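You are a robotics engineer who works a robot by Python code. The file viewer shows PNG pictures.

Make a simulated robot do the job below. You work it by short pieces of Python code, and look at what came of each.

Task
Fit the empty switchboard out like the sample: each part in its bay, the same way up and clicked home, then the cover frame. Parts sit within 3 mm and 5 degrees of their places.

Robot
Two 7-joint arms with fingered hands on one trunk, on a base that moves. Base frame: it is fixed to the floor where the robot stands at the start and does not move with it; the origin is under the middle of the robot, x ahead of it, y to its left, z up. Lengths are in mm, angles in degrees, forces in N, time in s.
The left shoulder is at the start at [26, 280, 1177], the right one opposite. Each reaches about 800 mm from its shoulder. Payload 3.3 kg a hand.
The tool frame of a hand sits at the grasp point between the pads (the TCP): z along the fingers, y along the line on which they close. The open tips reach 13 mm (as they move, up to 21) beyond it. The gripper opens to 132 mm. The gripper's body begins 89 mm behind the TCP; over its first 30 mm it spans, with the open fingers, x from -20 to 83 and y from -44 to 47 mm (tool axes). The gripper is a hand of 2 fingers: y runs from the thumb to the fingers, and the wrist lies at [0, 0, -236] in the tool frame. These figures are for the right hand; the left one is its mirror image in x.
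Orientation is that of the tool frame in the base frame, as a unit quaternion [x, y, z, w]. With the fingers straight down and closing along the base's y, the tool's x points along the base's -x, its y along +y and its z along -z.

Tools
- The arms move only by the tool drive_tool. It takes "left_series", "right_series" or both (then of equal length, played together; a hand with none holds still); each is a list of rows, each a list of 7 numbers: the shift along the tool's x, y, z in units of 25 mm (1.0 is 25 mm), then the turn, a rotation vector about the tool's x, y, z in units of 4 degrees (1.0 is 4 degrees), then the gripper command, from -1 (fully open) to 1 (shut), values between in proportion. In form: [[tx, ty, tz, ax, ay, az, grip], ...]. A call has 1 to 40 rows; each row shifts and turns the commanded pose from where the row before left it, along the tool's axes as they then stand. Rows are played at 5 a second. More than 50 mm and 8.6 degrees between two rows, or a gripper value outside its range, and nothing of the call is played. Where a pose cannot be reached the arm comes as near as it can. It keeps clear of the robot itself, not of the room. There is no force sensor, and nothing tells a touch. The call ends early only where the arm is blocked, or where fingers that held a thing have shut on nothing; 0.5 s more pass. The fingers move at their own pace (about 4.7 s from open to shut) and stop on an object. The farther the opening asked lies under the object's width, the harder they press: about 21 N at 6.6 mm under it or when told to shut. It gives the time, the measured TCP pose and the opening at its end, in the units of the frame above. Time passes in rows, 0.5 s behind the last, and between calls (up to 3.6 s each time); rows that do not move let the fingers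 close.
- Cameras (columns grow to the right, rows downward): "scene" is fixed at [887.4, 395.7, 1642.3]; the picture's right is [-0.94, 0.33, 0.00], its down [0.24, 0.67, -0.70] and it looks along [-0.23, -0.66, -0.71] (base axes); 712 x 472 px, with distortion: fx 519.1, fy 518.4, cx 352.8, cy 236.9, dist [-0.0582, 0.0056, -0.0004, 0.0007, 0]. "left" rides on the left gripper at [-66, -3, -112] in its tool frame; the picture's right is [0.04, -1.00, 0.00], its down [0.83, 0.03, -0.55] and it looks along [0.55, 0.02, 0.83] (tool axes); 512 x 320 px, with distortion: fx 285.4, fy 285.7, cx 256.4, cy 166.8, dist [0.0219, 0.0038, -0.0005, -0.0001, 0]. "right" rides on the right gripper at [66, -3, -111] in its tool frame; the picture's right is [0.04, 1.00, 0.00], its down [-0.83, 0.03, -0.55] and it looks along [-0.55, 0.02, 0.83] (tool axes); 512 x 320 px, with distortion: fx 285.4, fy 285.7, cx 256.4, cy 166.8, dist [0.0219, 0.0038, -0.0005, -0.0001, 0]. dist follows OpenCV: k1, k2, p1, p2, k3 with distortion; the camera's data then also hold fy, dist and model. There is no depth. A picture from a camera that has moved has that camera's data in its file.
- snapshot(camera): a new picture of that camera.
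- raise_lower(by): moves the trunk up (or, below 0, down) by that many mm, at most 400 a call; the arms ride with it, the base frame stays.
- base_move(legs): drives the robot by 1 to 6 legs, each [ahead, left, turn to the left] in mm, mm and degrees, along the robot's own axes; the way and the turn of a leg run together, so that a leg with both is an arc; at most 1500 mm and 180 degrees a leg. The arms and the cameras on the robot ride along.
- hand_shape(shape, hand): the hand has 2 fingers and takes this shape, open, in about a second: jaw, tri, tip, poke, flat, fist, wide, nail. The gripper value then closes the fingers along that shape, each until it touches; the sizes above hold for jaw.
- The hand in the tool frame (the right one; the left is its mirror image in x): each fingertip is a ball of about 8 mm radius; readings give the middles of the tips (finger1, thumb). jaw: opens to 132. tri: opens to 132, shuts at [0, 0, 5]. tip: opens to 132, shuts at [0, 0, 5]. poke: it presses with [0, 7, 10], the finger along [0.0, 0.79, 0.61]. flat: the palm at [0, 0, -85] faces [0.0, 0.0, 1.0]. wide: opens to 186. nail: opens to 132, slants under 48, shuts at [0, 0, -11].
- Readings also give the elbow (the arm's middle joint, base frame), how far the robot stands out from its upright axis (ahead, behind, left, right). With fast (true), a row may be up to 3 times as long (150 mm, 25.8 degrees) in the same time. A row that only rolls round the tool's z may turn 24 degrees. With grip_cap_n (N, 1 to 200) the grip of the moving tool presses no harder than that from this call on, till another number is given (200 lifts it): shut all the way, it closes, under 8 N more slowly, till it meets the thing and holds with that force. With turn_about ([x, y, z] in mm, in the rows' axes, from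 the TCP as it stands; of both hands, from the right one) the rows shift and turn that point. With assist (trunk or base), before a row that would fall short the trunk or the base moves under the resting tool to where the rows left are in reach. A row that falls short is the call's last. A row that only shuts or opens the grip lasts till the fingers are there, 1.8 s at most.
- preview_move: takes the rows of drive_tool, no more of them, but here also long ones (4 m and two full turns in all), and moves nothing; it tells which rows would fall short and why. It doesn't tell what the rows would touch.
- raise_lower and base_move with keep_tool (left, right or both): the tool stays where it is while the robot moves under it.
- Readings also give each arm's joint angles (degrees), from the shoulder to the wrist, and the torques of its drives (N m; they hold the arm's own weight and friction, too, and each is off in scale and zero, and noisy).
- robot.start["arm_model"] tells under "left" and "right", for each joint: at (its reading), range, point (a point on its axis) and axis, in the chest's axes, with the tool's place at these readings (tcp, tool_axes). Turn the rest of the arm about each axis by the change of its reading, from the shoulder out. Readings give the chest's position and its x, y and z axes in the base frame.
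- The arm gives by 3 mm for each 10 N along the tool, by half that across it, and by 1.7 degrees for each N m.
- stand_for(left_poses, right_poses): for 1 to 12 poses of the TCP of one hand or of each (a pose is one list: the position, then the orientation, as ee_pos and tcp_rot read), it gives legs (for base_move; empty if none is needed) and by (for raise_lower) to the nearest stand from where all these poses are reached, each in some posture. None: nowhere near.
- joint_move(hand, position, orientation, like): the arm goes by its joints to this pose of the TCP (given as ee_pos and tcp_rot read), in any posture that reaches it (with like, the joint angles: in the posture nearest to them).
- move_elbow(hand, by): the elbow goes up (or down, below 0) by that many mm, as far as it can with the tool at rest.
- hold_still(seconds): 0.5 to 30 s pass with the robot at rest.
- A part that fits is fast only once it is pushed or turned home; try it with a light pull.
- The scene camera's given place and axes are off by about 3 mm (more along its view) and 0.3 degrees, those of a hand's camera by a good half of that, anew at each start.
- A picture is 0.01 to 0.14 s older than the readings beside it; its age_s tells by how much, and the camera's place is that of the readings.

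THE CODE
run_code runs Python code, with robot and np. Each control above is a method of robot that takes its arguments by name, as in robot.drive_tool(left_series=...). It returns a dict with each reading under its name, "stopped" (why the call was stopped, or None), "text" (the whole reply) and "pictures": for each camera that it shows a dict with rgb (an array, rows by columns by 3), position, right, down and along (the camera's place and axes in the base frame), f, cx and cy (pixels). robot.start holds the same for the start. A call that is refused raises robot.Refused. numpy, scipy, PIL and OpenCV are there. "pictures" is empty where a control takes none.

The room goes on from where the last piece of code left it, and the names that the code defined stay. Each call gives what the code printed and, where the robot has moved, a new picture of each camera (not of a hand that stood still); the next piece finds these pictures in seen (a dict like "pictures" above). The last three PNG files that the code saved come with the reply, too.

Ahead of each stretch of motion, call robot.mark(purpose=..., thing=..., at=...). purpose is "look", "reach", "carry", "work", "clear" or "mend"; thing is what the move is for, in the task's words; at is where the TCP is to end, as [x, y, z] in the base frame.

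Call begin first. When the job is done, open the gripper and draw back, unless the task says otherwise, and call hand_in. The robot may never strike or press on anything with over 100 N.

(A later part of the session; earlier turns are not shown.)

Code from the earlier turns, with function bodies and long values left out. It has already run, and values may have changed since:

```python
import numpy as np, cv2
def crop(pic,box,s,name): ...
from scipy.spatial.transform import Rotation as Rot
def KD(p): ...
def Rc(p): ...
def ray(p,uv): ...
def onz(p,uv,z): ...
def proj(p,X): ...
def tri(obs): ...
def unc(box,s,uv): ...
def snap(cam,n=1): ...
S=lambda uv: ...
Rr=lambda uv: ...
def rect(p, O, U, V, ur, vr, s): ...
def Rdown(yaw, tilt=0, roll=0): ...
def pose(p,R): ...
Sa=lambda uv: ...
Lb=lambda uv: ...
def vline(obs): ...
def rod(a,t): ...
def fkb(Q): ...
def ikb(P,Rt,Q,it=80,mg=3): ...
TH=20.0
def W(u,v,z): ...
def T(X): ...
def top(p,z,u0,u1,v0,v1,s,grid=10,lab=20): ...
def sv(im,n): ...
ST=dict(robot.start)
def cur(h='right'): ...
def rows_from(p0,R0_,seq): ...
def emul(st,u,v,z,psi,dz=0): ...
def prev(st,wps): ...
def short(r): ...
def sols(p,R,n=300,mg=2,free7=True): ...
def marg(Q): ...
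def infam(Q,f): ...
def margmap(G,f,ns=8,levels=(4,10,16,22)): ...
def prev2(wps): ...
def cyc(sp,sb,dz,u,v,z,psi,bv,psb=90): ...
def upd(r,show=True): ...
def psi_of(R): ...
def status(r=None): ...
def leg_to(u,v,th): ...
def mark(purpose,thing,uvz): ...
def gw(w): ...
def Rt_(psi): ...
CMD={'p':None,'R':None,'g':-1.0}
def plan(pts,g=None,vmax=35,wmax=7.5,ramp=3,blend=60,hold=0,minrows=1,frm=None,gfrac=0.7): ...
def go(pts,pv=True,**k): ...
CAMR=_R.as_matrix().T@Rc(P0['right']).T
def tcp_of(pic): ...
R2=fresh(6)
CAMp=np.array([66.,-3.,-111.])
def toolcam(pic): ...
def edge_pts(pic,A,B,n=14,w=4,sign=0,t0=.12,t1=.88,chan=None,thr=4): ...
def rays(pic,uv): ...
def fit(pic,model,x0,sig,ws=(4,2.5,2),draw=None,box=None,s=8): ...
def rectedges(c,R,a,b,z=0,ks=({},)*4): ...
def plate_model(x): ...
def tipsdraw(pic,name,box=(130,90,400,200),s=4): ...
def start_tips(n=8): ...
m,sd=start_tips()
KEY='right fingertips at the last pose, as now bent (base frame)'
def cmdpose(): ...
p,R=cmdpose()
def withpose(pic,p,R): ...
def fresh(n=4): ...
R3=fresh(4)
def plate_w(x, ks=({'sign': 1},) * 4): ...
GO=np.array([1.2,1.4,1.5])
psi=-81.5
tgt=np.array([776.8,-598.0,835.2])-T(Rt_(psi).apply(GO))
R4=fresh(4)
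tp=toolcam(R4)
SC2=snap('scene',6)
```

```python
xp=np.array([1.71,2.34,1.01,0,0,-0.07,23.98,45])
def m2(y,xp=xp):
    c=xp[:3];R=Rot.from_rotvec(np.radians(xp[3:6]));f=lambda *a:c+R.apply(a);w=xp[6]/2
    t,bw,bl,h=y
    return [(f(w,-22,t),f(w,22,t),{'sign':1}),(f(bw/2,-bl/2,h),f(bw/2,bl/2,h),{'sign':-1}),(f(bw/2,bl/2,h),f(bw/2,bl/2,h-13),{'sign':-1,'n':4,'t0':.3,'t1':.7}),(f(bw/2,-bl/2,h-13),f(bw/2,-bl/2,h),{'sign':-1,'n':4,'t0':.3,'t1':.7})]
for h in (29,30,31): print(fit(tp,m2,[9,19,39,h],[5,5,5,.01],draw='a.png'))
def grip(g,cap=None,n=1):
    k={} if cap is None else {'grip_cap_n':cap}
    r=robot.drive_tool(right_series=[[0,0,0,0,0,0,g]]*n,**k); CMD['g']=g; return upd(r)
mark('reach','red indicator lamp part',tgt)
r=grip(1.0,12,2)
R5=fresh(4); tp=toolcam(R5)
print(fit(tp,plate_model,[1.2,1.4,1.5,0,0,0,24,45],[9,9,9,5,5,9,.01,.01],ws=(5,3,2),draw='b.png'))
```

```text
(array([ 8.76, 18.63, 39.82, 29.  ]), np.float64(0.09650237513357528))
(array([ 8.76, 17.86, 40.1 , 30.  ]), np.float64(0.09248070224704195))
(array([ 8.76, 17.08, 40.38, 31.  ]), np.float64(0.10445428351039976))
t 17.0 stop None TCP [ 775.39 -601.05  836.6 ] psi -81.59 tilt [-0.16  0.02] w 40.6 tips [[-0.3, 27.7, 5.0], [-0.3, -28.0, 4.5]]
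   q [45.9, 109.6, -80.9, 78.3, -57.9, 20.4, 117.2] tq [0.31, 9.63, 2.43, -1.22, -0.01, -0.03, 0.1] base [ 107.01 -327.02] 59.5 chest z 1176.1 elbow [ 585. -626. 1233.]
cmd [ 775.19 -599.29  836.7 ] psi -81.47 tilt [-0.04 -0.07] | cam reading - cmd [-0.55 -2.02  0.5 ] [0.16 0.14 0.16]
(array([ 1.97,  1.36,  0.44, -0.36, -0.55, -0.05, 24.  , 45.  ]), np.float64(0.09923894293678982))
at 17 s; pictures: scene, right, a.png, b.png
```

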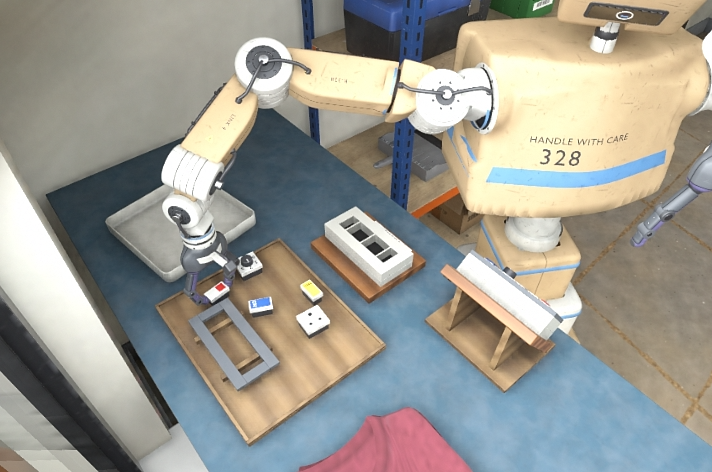

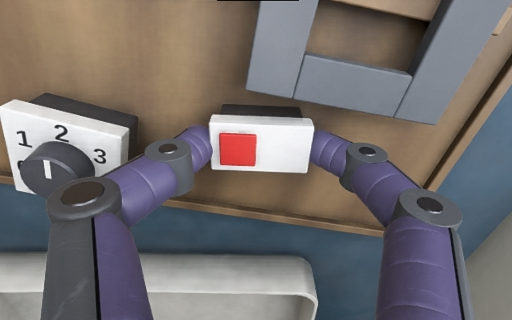

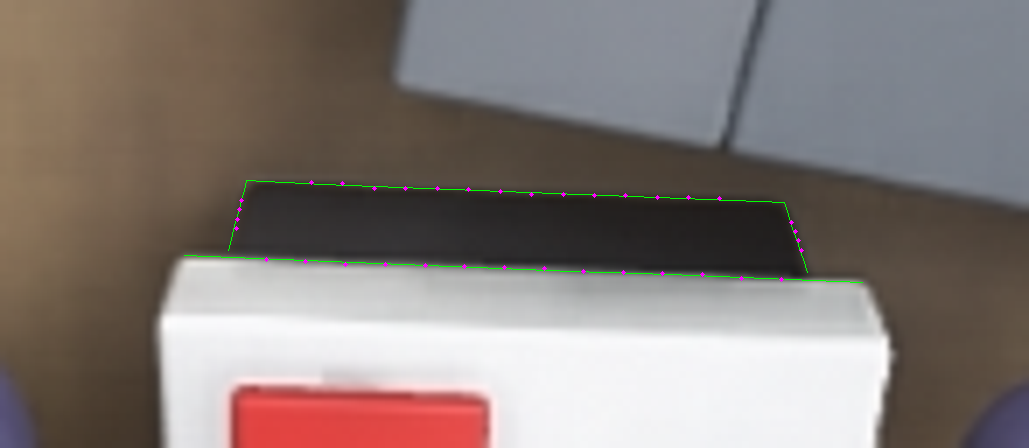

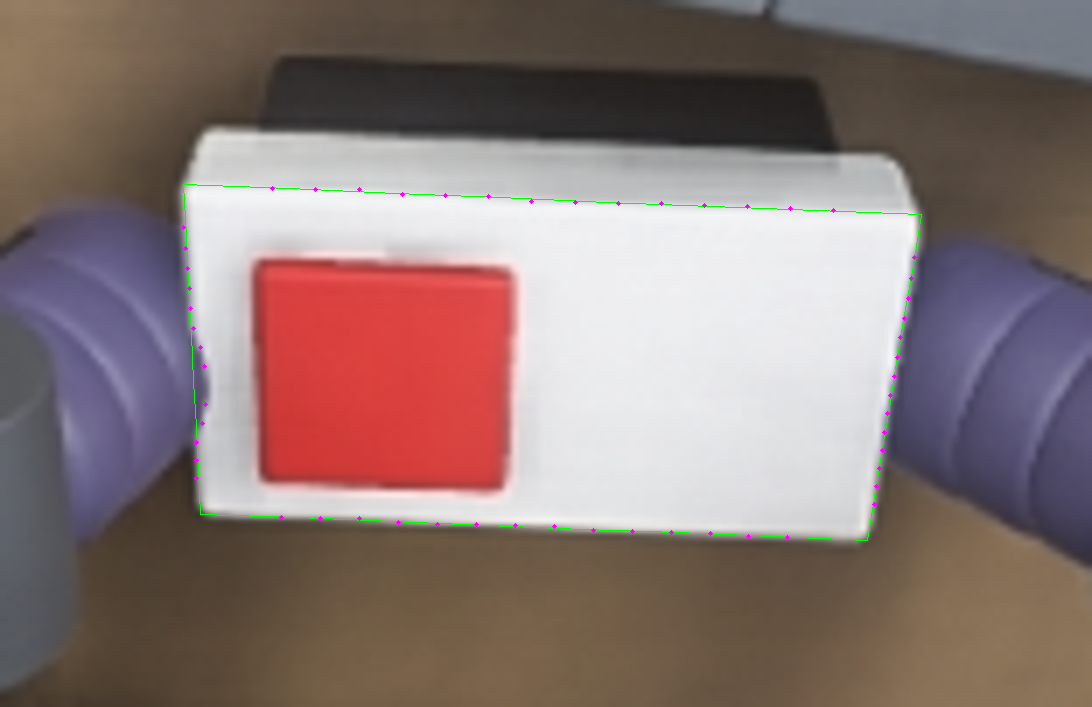

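```python
mark('carry','red indicator lamp part',(462,-441,873))
r=go([(775.3,-599.3,915,-75),(700,-530,920,10),(592,-441,915,90)],vmax=28,ramp=3,blend=40)
R6=fresh(3); tp=toolcam(R6)
print(fit(tp,plate_model,[1.9,1.4,.5,0,0,0,24,45],[9,9,9,5,5,9,.01,.01],ws=(5,3,2)))
```

```text
t 23.2 stop None TCP [ 592.19 -440.4   913.8 ] psi 89.79 tilt [-0.09 -0.07] w 40.6 tips [[-0.3, 27.7, 5.0], [-0.3, -28.0, 4.5]]
   q [15.0, 134.3, -44.6, 144.2, -41.5, 7.5, 4.5] tq [2.28, 8.17, 1.5, -0.7, 0.11, 0.02, 0.06] base [ 107.01 -327.02] 59.5 chest z 1178.2 elbow [ 543. -575. 1368.]
   rows 28 aim [ 592. -441.  915.] miss [ 0.19  0.6  -1.2 ] ["right joints allow a turn about the tool's z of: [170.0, -170.0]"]
cmd [ 591.81 -441.53  915.2 ] psi 89.93 tilt [0.04 0.06] | cam reading - cmd [ 0.98  0.71 -0.81] [-0.17  0.08  0.23]
(array([ 1.64,  1.19,  0.4 , -0.7 ,  0.82, -0.11, 24.  , 45.  ]), np.float64(0.11411516962102815))
at 23 s; pictures: scene, right
```

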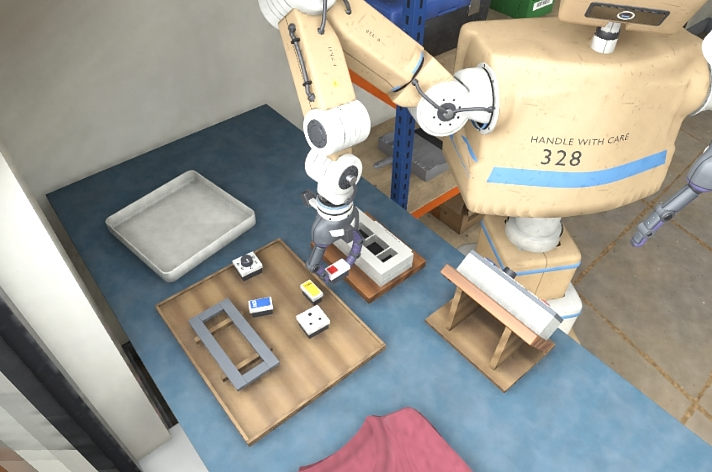

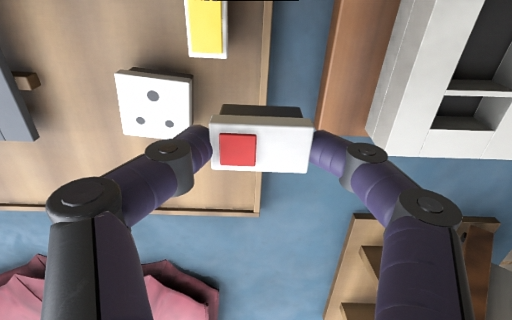

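```python
b=ST['robot x, y, heading']
leg=leg_to(-28,-327,b[2]-TH); print(leg)
r=upd(robot.base_move(legs=[leg])); print(r['text'].split('\n')[-1])
R7=fresh(6); tp=toolcam(R7)
print(fit(tp,plate_model,[1.9,1.4,.5,0,0,0,24,45],[9,9,9,5,5,9,.01,.01],ws=(5,3,2)))
sv(top(R7,860,400,520,-520,-390,8,5,10),'a.png')
sv(top(R6,860,400,520,-520,-390,8,5,10),'b.png')
```

```text
[-68.50353176424827, 116.33507092152074, 0.0]
t 25.1 stop None TCP [ 456.54 -439.13  914.3 ] psi 89.86 tilt [-0.07  0.09] w 40.6 tips [[-0.3, 27.7, 5.0], [-0.3, -28.0, 4.5]]
   q [15.0, 134.3, -44.5, 144.2, -41.5, 7.6, 4.6] tq [1.99, 7.97, 1.36, -0.1, -0.01, -0.02, 0.15] base [ -29.73 -327.27] 59.7 chest z 1176.1 elbow [ 406. -576. 1366.]
chest axes: [[0.1746, 0.9841, -0.0328], [-0.9846, 0.1748, 0.0026], [0.0083, 0.0318, 0.9995]]
cmd [ 456.34 -439.94  914.37] psi 89.91 tilt [0.09 0.09] | cam reading - cmd [0.52 0.81 0.67] [-0.17  0.06  0.16]
(array([ 1.56,  1.18,  0.45, -0.71,  1.06, -0.09, 24.  , 45.  ]), np.float64(0.114148817767816))
at 25 s; pictures: scene, right, left, a.png, b.png
```

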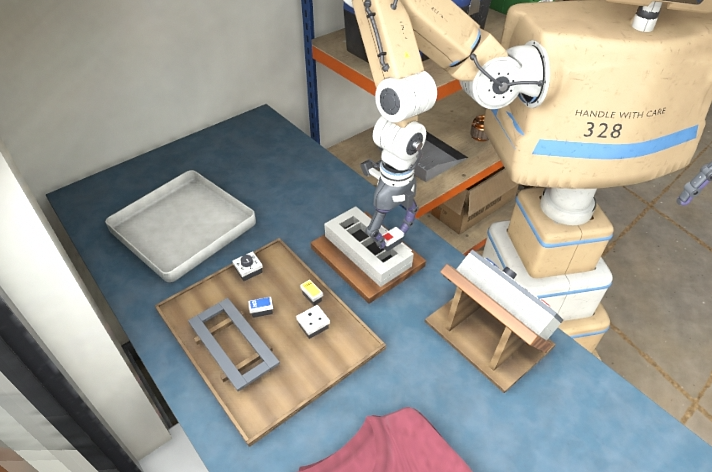

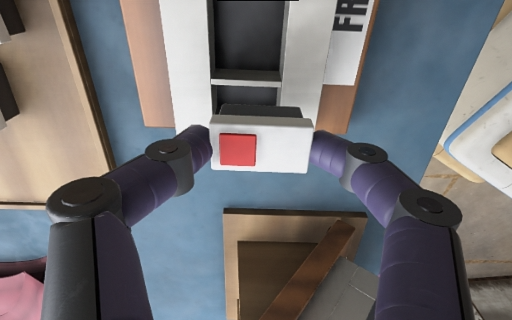

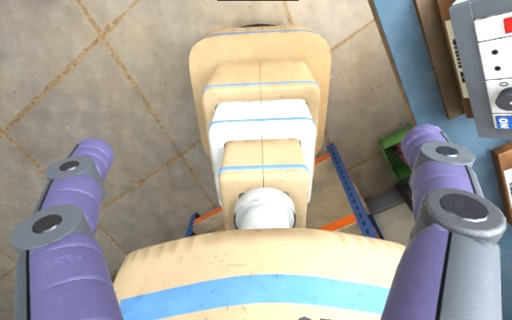

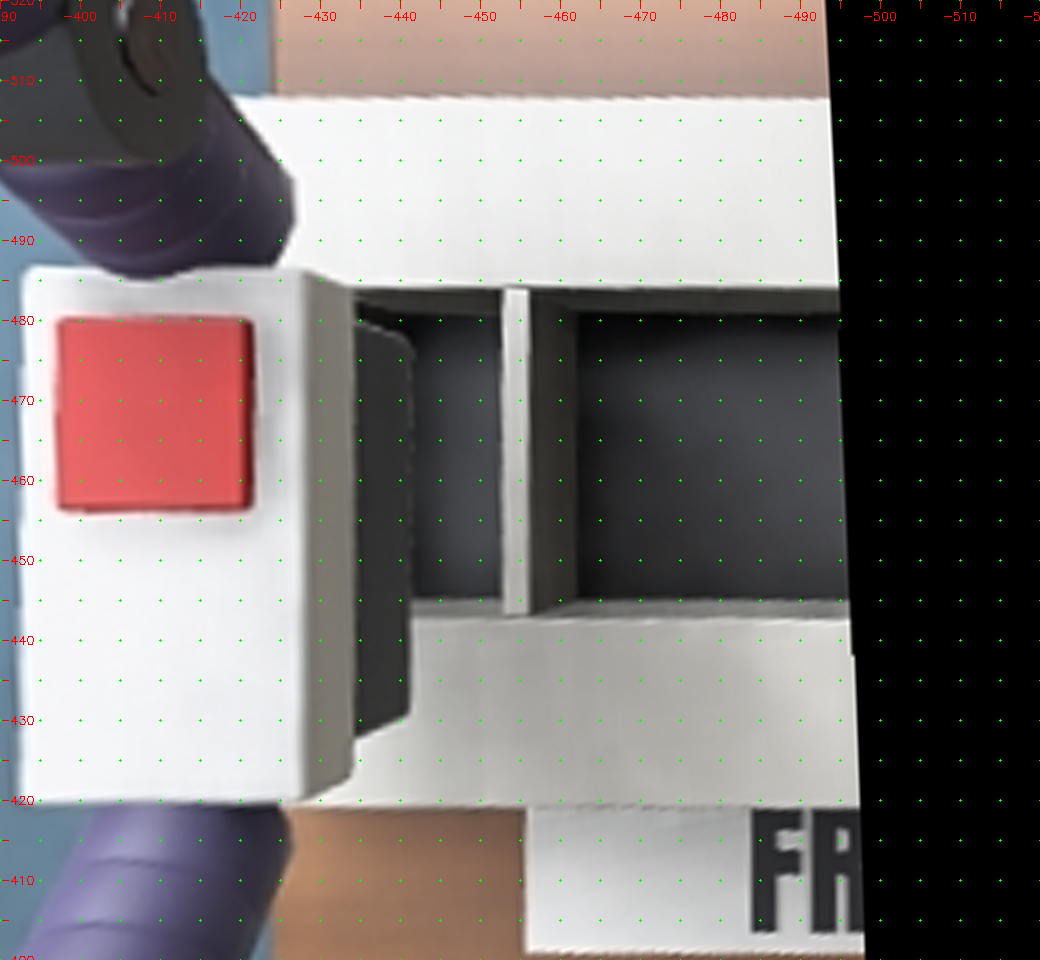

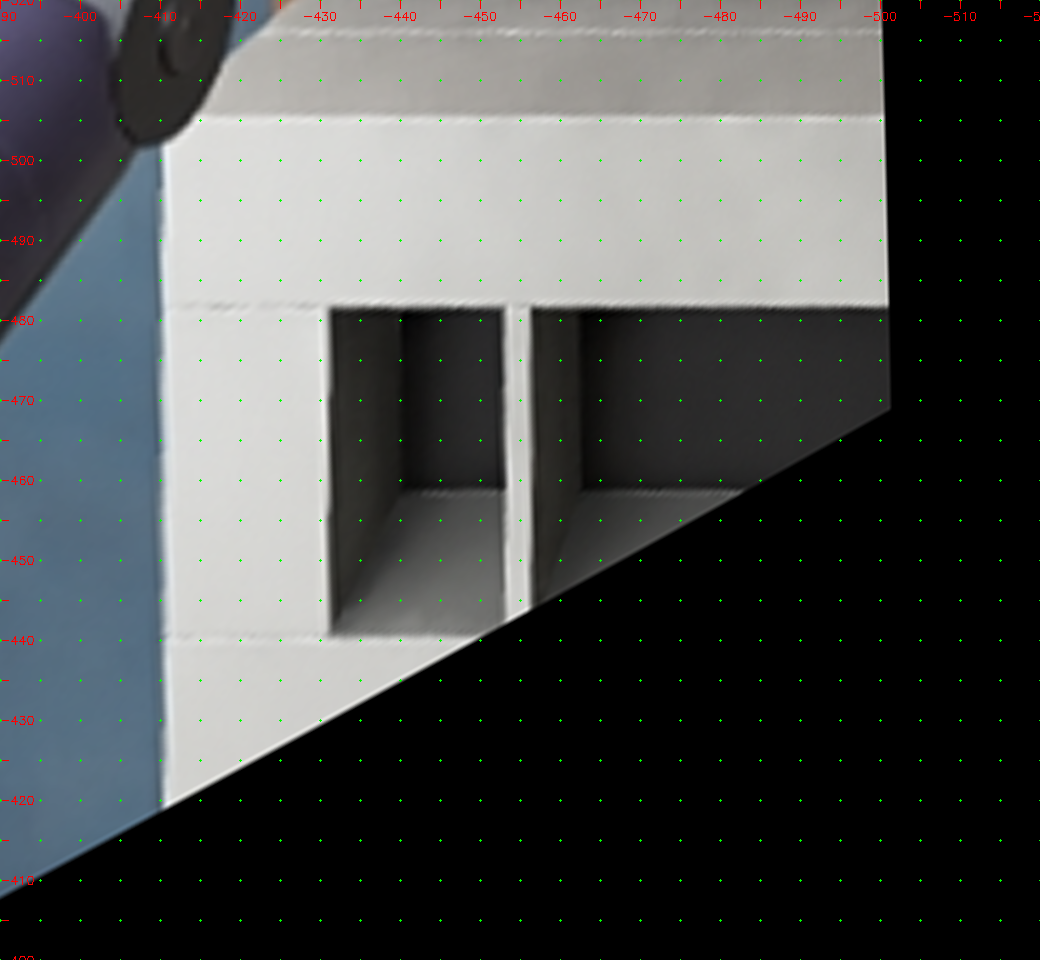

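```python
def part_model(x,w=24.0):
    c=x[:3];R=Rot.from_rotvec(np.radians(x[3:6]));f=lambda *a:c+R.apply(a);a=w/2;bw=(w-3.9)/2;bl=39.3/2;h=27.1;t=8.76;L=22.5
    return [(f(a,-L,0),f(a,L,0),{'sign':1,'w':1.5,'thr':2}),(f(-a,L,0),f(-a,-L,0),{'sign':1}),
      (f(a,L,0),f(-a,L,0),{'sign':1,'t0':.06,'t1':.33,'n':6}),(f(a,L,0),f(-a,L,0),{'sign':1,'t0':.8,'t1':.94,'n':4}),
      (f(-a,-L,0),f(a,-L,0),{'sign':1,'t0':.67,'t1':.94,'n':6}),(f(-a,-L,0),f(a,-L,0),{'sign':1,'t0':.06,'t1':.2,'n':4}),
      (f(a,-L,t),f(a,L,t),{'sign':1,'t0':.16,'t1':.84,'w':2}),(f(bw,-bl,h),f(bw,bl,h),{'sign':-1,'thr':3}),
      (f(bw,bl,h),f(bw,bl,h-10),{'sign':-1,'n':4,'t0':.3,'t1':.7}),(f(bw,-bl,h-10),f(bw,-bl,h),{'sign':-1,'n':4,'t0':.3,'t1':.7})]
def inhand(pic,w=24.0,x0=(1.6,1.2,.5,0,0,0),draw=None,ws=(3,2.5,2)):
    x,rms=fit(toolcam(pic),lambda x:part_model(x,w),x0,[5,5,5,4,4,5],ws=ws,draw=draw)
    bot=x[:3]+Rot.from_rotvec(np.radians(x[3:6])).apply([0,0,27.1]); print('part',x,'bottom',bot,'rms %.2f'%rms); return x,bot
for q in (R4,R5,R6,R7): x,bot=inhand(q,draw='a.png')
def board_model(x,sel):
    c=W(*x[:3]);R=Rot.from_euler('z',TH+x[3],degrees=True);f=lambda a,b:c+R.apply([a,b,0]);E=[]
    for kind,pos,a,b,sg in sel:
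        pos=pos(x) if callable(pos) else pos
        E.append((f(pos,a),f(pos,b),{'t0':0,'t1':1,'sign':sg}) if kind=='u' else (f(a,pos),f(b,pos),{'t0':0,'t1':1,'sign':sg}))
    return E
sel=[('u',lambda x:x[4]/2,12,44,0),('u',lambda x:-x[4]/2,12,44,0),('u',lambda x:x[5]/2,15,72,0),('u',lambda x:-x[5]/2,52,70,0),('v',lambda x:49+x[6]/2,-16,16,-1),('v',lambda x:49-x[6]/2,-16,16,1)]
sel7=[(a,b,c,d,-e) for a,b,c,d,e in sel]
for s_ in (sel,sel7): print(fit(R7,lambda x:board_model(x,s_),[463.5,-503.5,860.5,0,41.1,88.5,3.1],[5,5,.01,3,2,2,1],ws=(2,1.5,1.5),draw='b.png'))
```

```text
part [ 1.69  2.36  1.03  0.22  0.05 -0.05] bottom [ 1.72  2.25 28.13] rms 0.07
part [ 2.1   1.34  0.21 -0.05 -0.4   0.02] bottom [ 1.91  1.36 27.31] rms 0.09
part [ 1.78  1.19  0.24 -0.61  0.48 -0.08] bottom [ 2.01  1.47 27.34] rms 0.12
part [ 1.72  1.19  0.23 -0.6   0.84  0.02] bottom [ 2.12  1.47 27.33] rms 0.17
(array([ 463.36, -504.46,  860.5 ,   -0.15,   41.27,   88.41,    3.08]), np.float64(0.052709872286870275))
(array([ 463.39, -503.54,  860.5 ,   -0.1 ,   41.27,   88.37,    3.26]), np.float64(0.08571920224431162))
at 25 s; pictures: a.png, b.png
```

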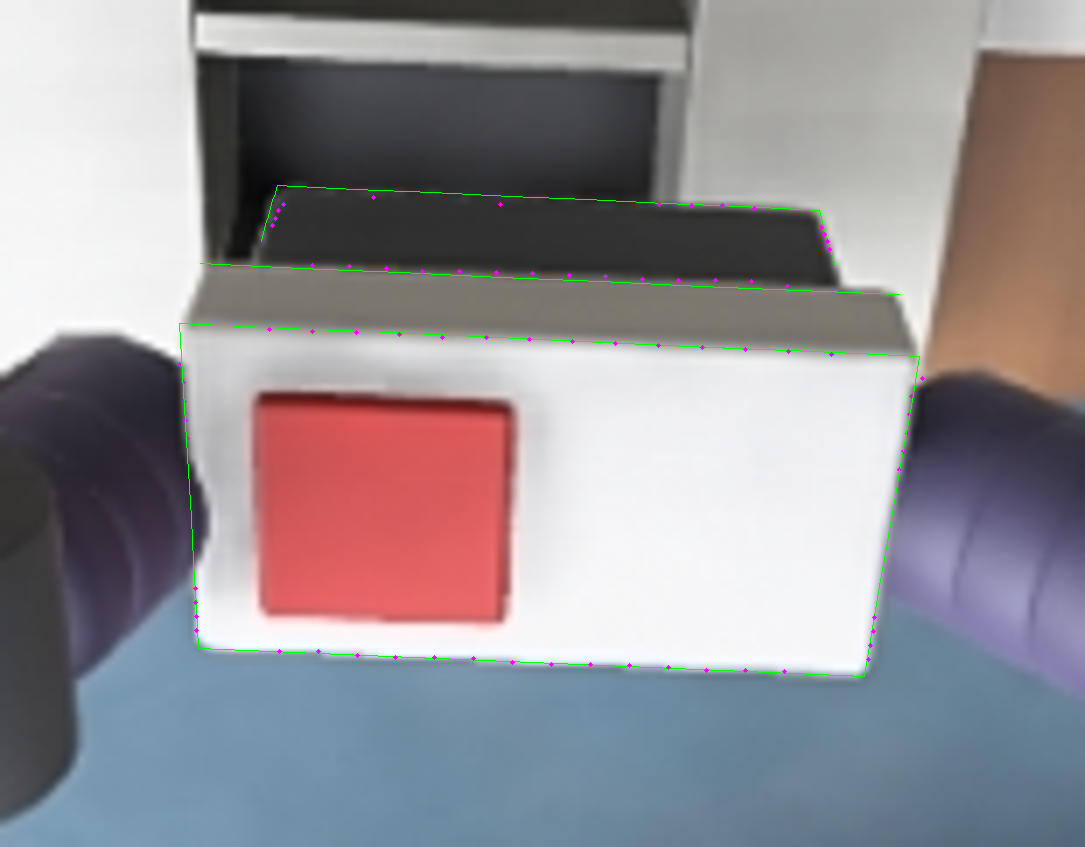

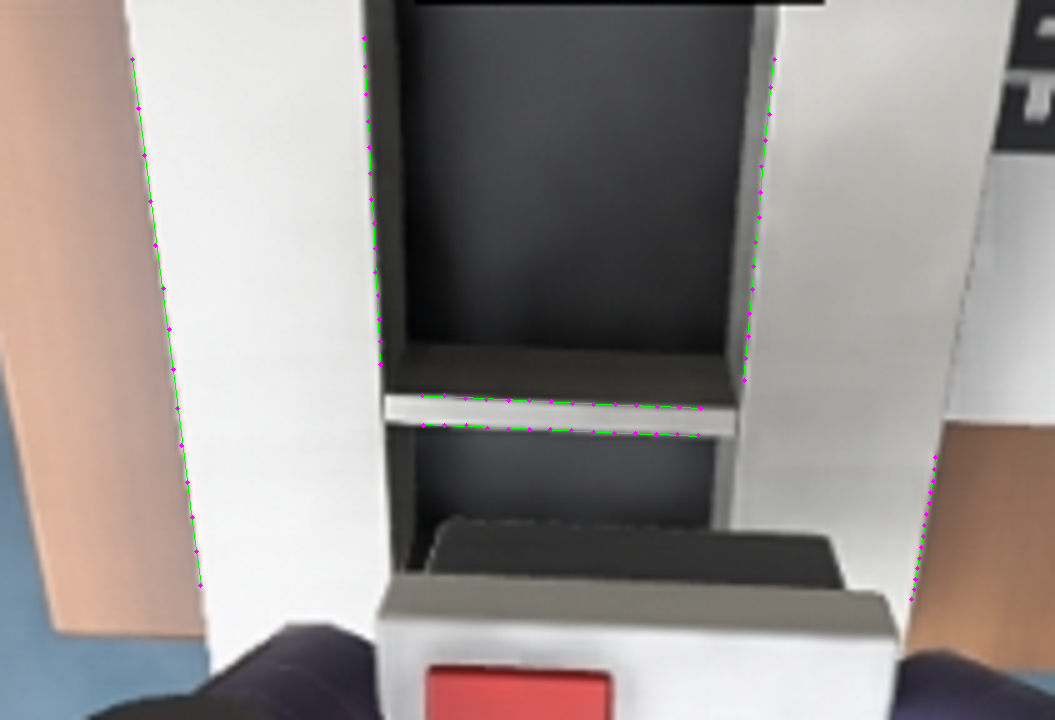

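```python
psi=89.9; tgt=np.array([463.5,-441.95,864.5])-T(Rt_(psi).apply(bot)); print(tgt)
r=go([(*tgt,psi)],vmax=9,ramp=1,hold=1)
R8=fresh(5); x,bot=inhand(R8,draw='a.png')
p,R=cur(); print('bottom at',T(p+R.apply(bot)))
sel8=[('u',lambda x:x[4]/2,14,42,0),('u',lambda x:-x[4]/2,14,42,0),('u',lambda x:x[5]/2,15,55,0),('v',lambda x:49-x[6]/2,-16,16,-1)]
print(fit(R8,lambda x:board_model(x,sel8),[463.4,-503.5,860.5,0,41.27,88.4,3.2],[5,5,3,3,.01,.01,.01],ws=(3,1.5,1.5),draw='b.png'))
SC2=snap('scene',6); crop(SC2,(360,225,425,285),14,'c.png')
```

```text
[ 464.97 -439.83  891.83]
t 26.3 stop None TCP [ 465.32 -438.39  892.3 ] psi 89.86 tilt [0. 0.] w 40.6 tips [[-0.3, 27.7, 5.0], [-0.3, -28.0, 4.5]]
   q [12.6, 129.6, -45.7, 141.5, -41.6, 3.7, 3.0] tq [2.57, 7.93, 1.42, -0.35, 0.01, 0.05, 0.07] base [ -29.54 -327.34] 59.7 chest z 1176.1 elbow [ 424. -574. 1347.]
   rows 5 aim [ 464.97 -439.83  891.83] miss [0.35 1.44 0.47] ["right joints allow a turn about the tool's z of: [170.0, -170.0]"]
cmd [ 464.9  -439.85  891.7 ] psi 89.91 tilt [-0.02 -0.05] | cam reading - cmd [-1.19  1.62  1.1 ] [-0.11 -0.04  0.13]
part [1.88 1.16 0.02 0.28 1.35 0.43] bottom [ 2.52  1.03 27.11] rms 0.18
bottom at [ 463.86 -442.38  864.59]
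(array([ 463.91, -503.88,  859.52,    0.03,   41.27,   88.4 ,    3.2 ]), np.float64(0.09192908110358121))
at 26 s; pictures: scene, right, a.png, b.png, c.png
```

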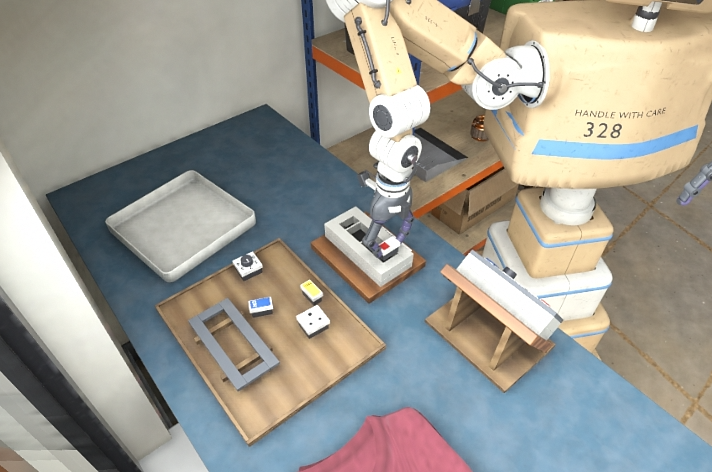

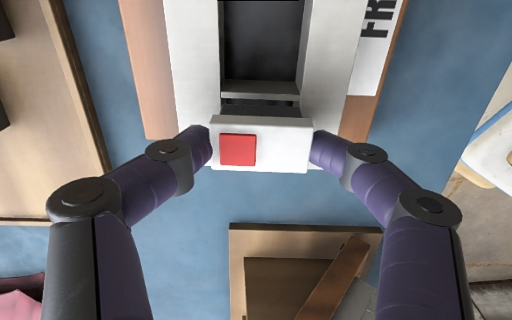

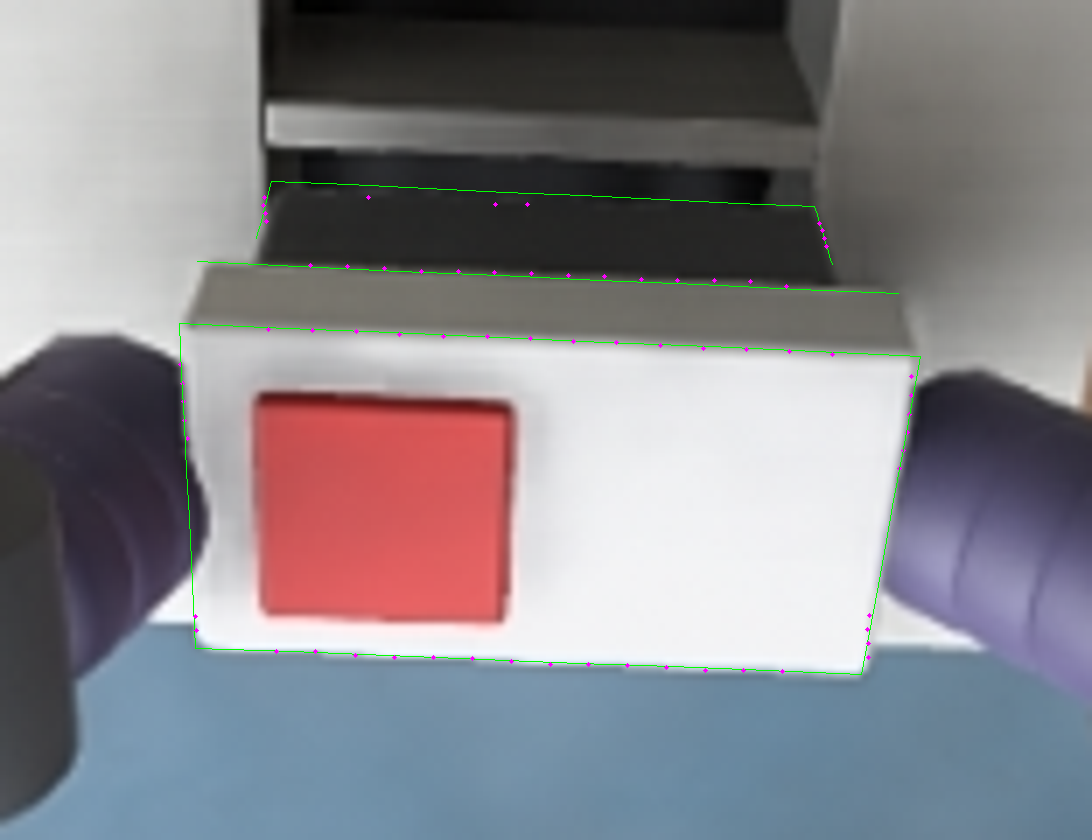

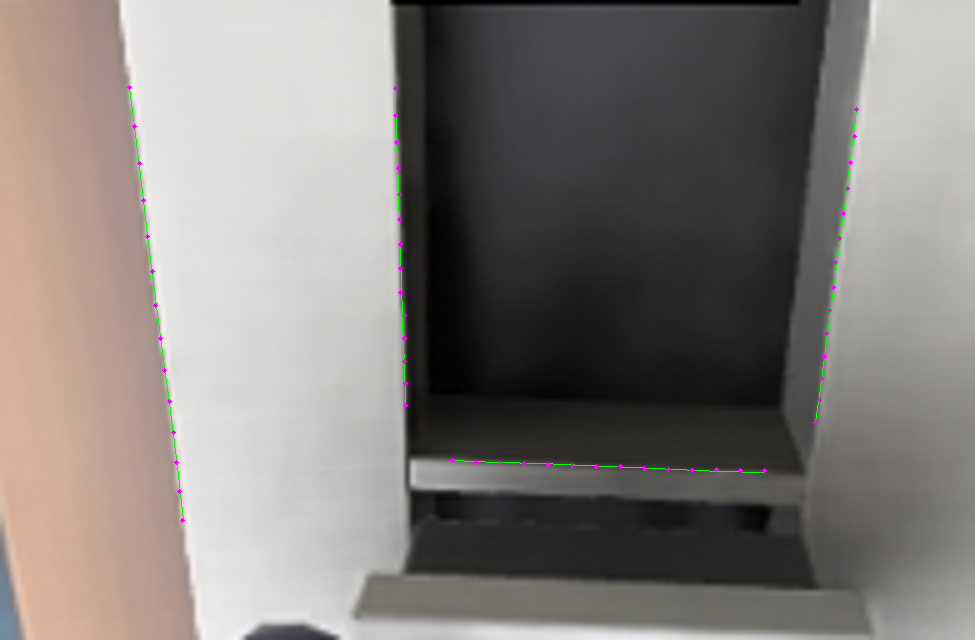

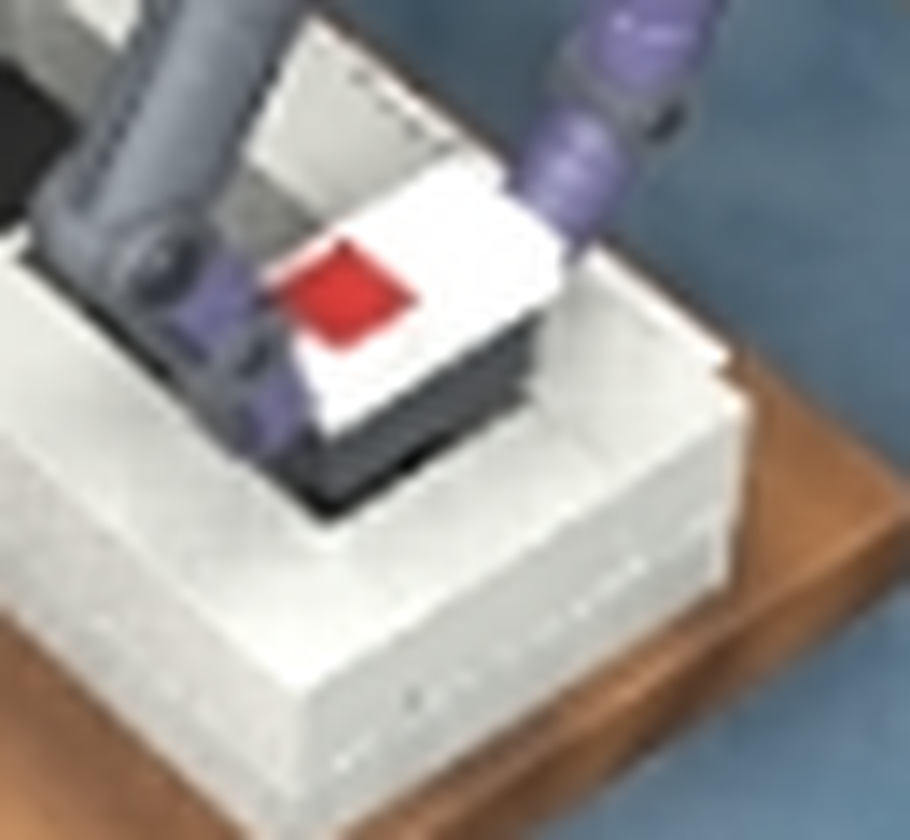

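```python
r=go([(465.3,-440.1,887,90),(465.3,-440.1,873.8,90)],vmax=4,ramp=1,hold=0,blend=3)
R9=fresh(5); x,bot=inhand(R9,draw='a.png')
SC2=snap('scene',6); crop(SC2,(360,225,425,285),14,'c.png')
```

```text
t 27.7 stop None TCP [ 466.79 -438.18  876.1 ] psi 89.86 tilt [-0.07  0.09] w 40.6 tips [[-0.3, 27.7, 5.0], [-0.3, -28.0, 4.5]]
   q [11.1, 126.1, -47.0, 140.3, -41.4, 0.3, 2.0] tq [1.19, 7.28, 1.12, -0.39, -0.17, -0.09, 0.08] base [ -29.54 -327.34] 59.7 chest z 1176.7 elbow [ 438. -574. 1331.]
   rows 6 aim [ 465.3 -440.1  873.8] miss [1.49 1.92 2.3 ] ["right joints allow a turn about the tool's z of: [170.0, -170.0]"]
cmd [ 465.26 -440.07  873.7 ] psi 90.03 tilt [-0.03  0.05] | cam reading - cmd [-0.03  1.76  3.24] [-0.04 -0.07  0.21]
part [ 1.93  1.43 -0.82  1.62  1.76  0.78] bottom [ 2.77  0.66 26.26] rms 0.18
at 28 s; pictures: scene, right, a.png, c.png
```

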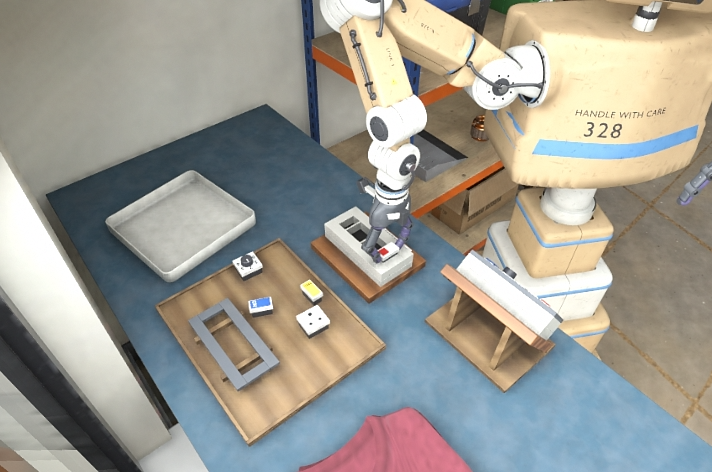

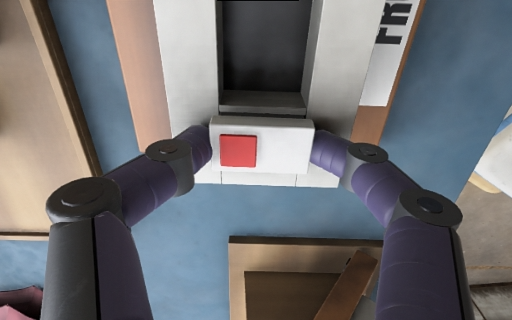

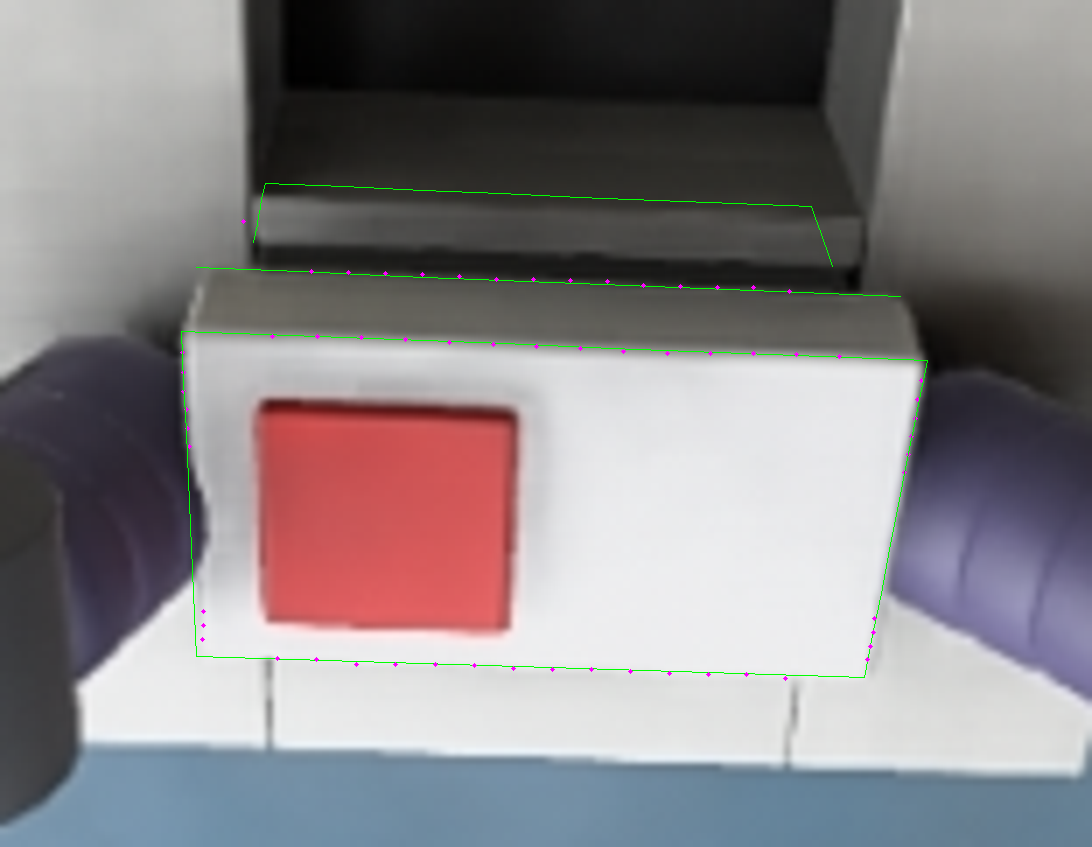

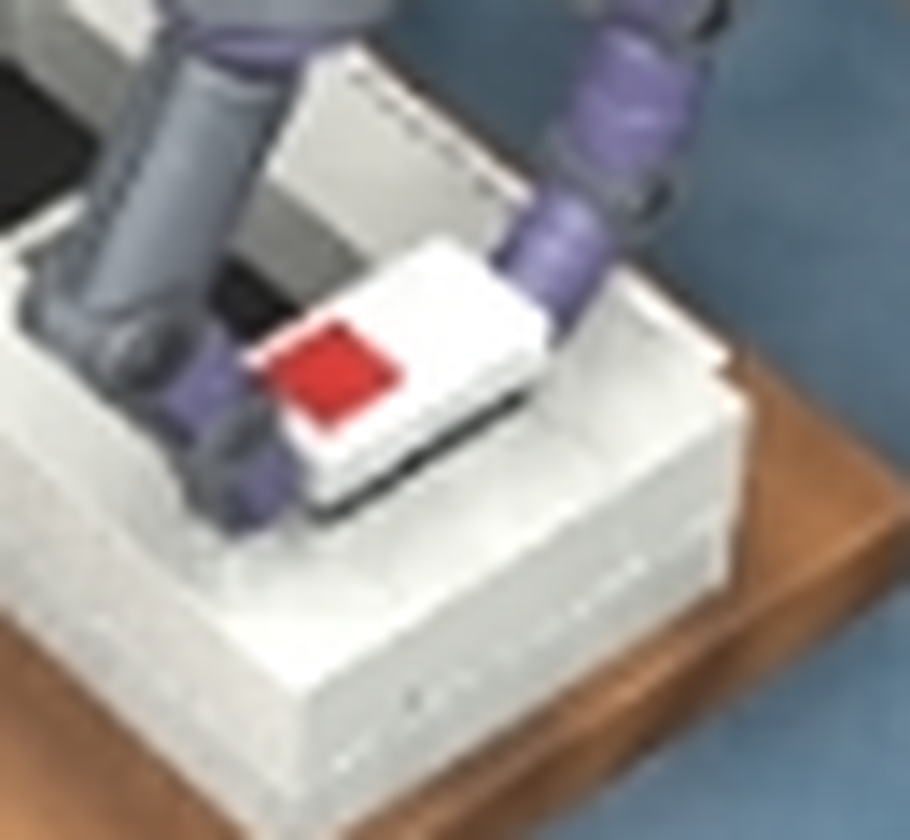

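```python
sel9=[('u',lambda x:x[4]/2,14,42,0),('u',lambda x:-x[4]/2,14,42,0),('u',lambda x:x[5]/2,15,48,0),('v',lambda x:49-x[6]/2,-16,16,-1),('v',lambda x:x[7],-30,30,0)]
xb,_=fit(R9,lambda x:board_model(x,sel9),[463.9,-503.8,858.5,0,41.27,88.4,3.2,93.4],[5,5,3,3,.01,.01,.01,1],ws=(4,1.5,1.5),draw='b.png'); print(xb,_)
p,R=cur(); print('plate top',T(p+R.apply(x[:3])))
RED=[1,-.5,-.5]
def lens_model(x,c=None): return rectedges(x[:3],Rot.from_euler('z',x[3],degrees=True),x[4],x[5],ks=({'sign':1,'chan':RED},)*4)
for q in (R4,R5,R8,R9): print(fit(toolcam(q),lens_model,[2,-8,-1,0,16.6,16],[5,5,5,5,2,.01],ws=(6,3,2)))
def redc(pic,box):
    a=pic['rgb'][box[1]:box[3],box[0]:box[2]].astype(float); w=np.clip(a@np.array(RED)-50,0,None); yy,xx=np.mgrid[box[1]:box[3],box[0]:box[2]]
    return np.array([(w*xx).sum(),(w*yy).sum()])/w.sum()
c0=redc(SC2,(372,242,396,264)); print(c0,[T(onz(SC2,c0,z)) for z in (870,874,878)])
```

```text
[ 463.36 -503.49  858.26    0.02   41.27   88.4     3.2    93.09] 0.06304057518658161
plate top [ 463.84 -442.01  874.51]
(array([ 1.04, -7.76,  0.35, -0.2 , 16.41, 16.  ]), np.float64(0.052368505559303405))
(array([ 1.82, -8.78, -1.01,  0.33, 16.39, 16.  ]), np.float64(0.05360507865634389))
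(array([ 1.85, -8.84, -1.39, -0.21, 16.12, 16.  ]), np.float64(0.06095295436079778))
(array([ 1.56, -8.62, -1.89, -0.02, 16.14, 16.  ]), np.float64(0.05331394305909304))
[383.25 251.2 ] [array([ 467.77, -446.41,  870.  ]), array([ 470.37, -443.75,  874.  ]), array([ 472.96, -441.08,  878.  ])]
at 28 s; pictures: b.png
```

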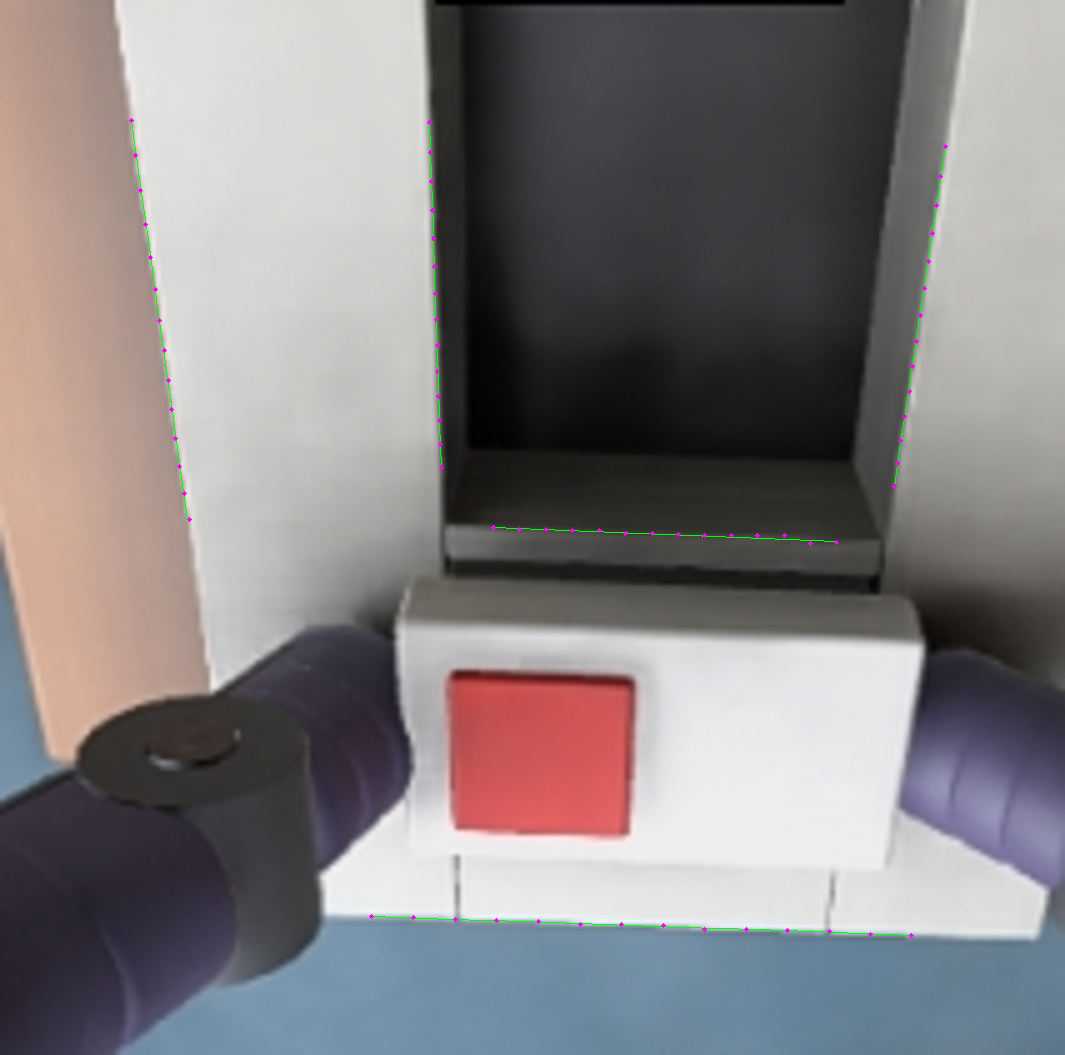

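```python
def zrows(steps,cap=None,pv=False):
    """steps: list of (du,dv,dz,grip) per row, table frame"""
    R=cur()[1]; rows=[[*map(float,R.inv().apply(W(a,b,c))/25),0,0,0,float(g)] for a,b,c,g in steps]
    k={} if cap is None else {'grip_cap_n':cap}
    r=robot.drive_tool(right_series=rows,**k); CMD['g']=float(steps[-1][3]); upd(r)
    print('  ',[l for l in r['text'].split('\n') if l.split(':')[0] not in robot.start and 'allow a turn' not in l]); return r
mark('work','red indicator lamp part (press home)',(465,-440.5,876))
go_=gw(50)
r=zrows([(0,0,0,go_),(0,0,8,go_),(0,-.5,9,go_),(0,0,5,gw(40)),(0,0,0,1)],cap=200)
R10=fresh(3); SC2=snap('scene',4); crop(SC2,(360,225,425,285),14,'c.png')
```

```text
t 31.6 stop None TCP [ 466.13 -440.28  895.4 ] psi 89.86 tilt [-0.07  0.09] w 0.0 tips [[-0.2, 7.9, 6.4], [-0.1, -5.8, 5.2]]
   q [13.1, 129.9, -45.9, 141.2, -41.8, 4.4, 2.6] tq [2.42, 8.24, 1.25, -0.25, -0.03, -0.13, 0.1] base [ -29.54 -327.34] 59.7 chest z 1177.7 elbow [ 423. -576. 1351.]
   []
cmd [ 465.5  -440.37  895.75] psi 90.03 tilt [-0.04  0.03] | cam reading - cmd [1.32 2.05 0.74] [-0.01 -0.13  0.29]
at 32 s; pictures: scene, right, c.png
```

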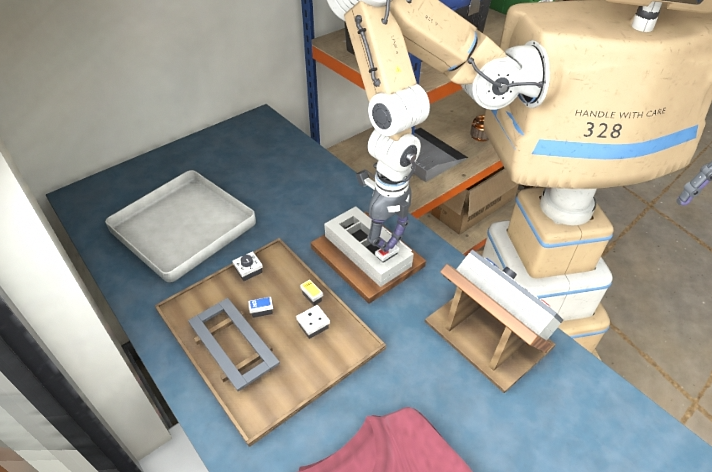

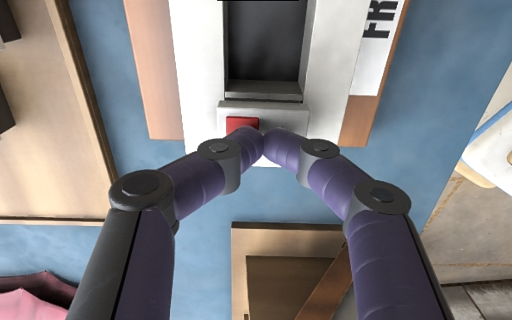

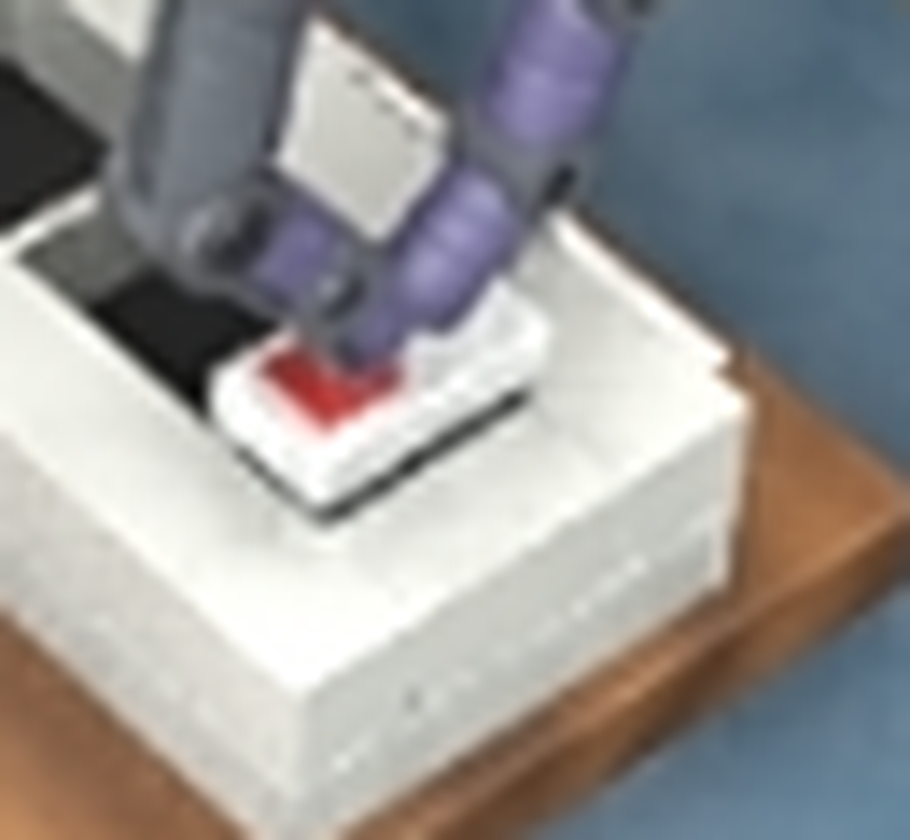

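```python
r=zrows([(0,0,-4,1),(0,0,-3,1),(0,0,-3,1),(0,0,-3,1),(0,0,-3,1),(0,0,-2,1),(0,0,-1,1)])
R11=fresh(4); SC2=snap('scene',4); crop(SC2,(360,225,425,285),14,'c.png'); crop(R11,(170,50,370,200),6,'a.png')
xb,_=fit(R11,lambda x:board_model(x,sel9),[463.9,-503.8,854,0,41.27,88.4,3.2,93.1],[5,5,8,3,.01,.01,.01,.01],ws=(5,3,1.5,1.5),draw='b.png'); print(xb,_)
```

```text
t 33.5 stop None TCP [ 469.93 -438.89  884.5 ] psi 89.95 tilt [0.6  0.14] w 5.2 tips [[0.5, 8.1, 3.1], [0.2, -2.7, 1.6]]
   q [12.0, 127.5, -46.5, 140.2, -41.7, 1.8, 2.1] tq [-1.41, 3.6, -0.79, 3.02, 0.15, 1.18, 0.1] base [ -29.54 -327.34] 59.7 chest z 1177.8 elbow [ 431. -576. 1337.]
   []
cmd [ 465.17 -439.95  876.8 ] psi 90.00 tilt [-0.03  0.03] | cam reading - cmd [3.39 2.23 8.16] [ 0.48 -0.04  0.29]
[ 463.76 -503.92  853.5    -0.2    41.27   88.4     3.2    93.1 ] 0.15771181563515438
at 34 s; pictures: scene, right, c.png, a.png, b.png
```

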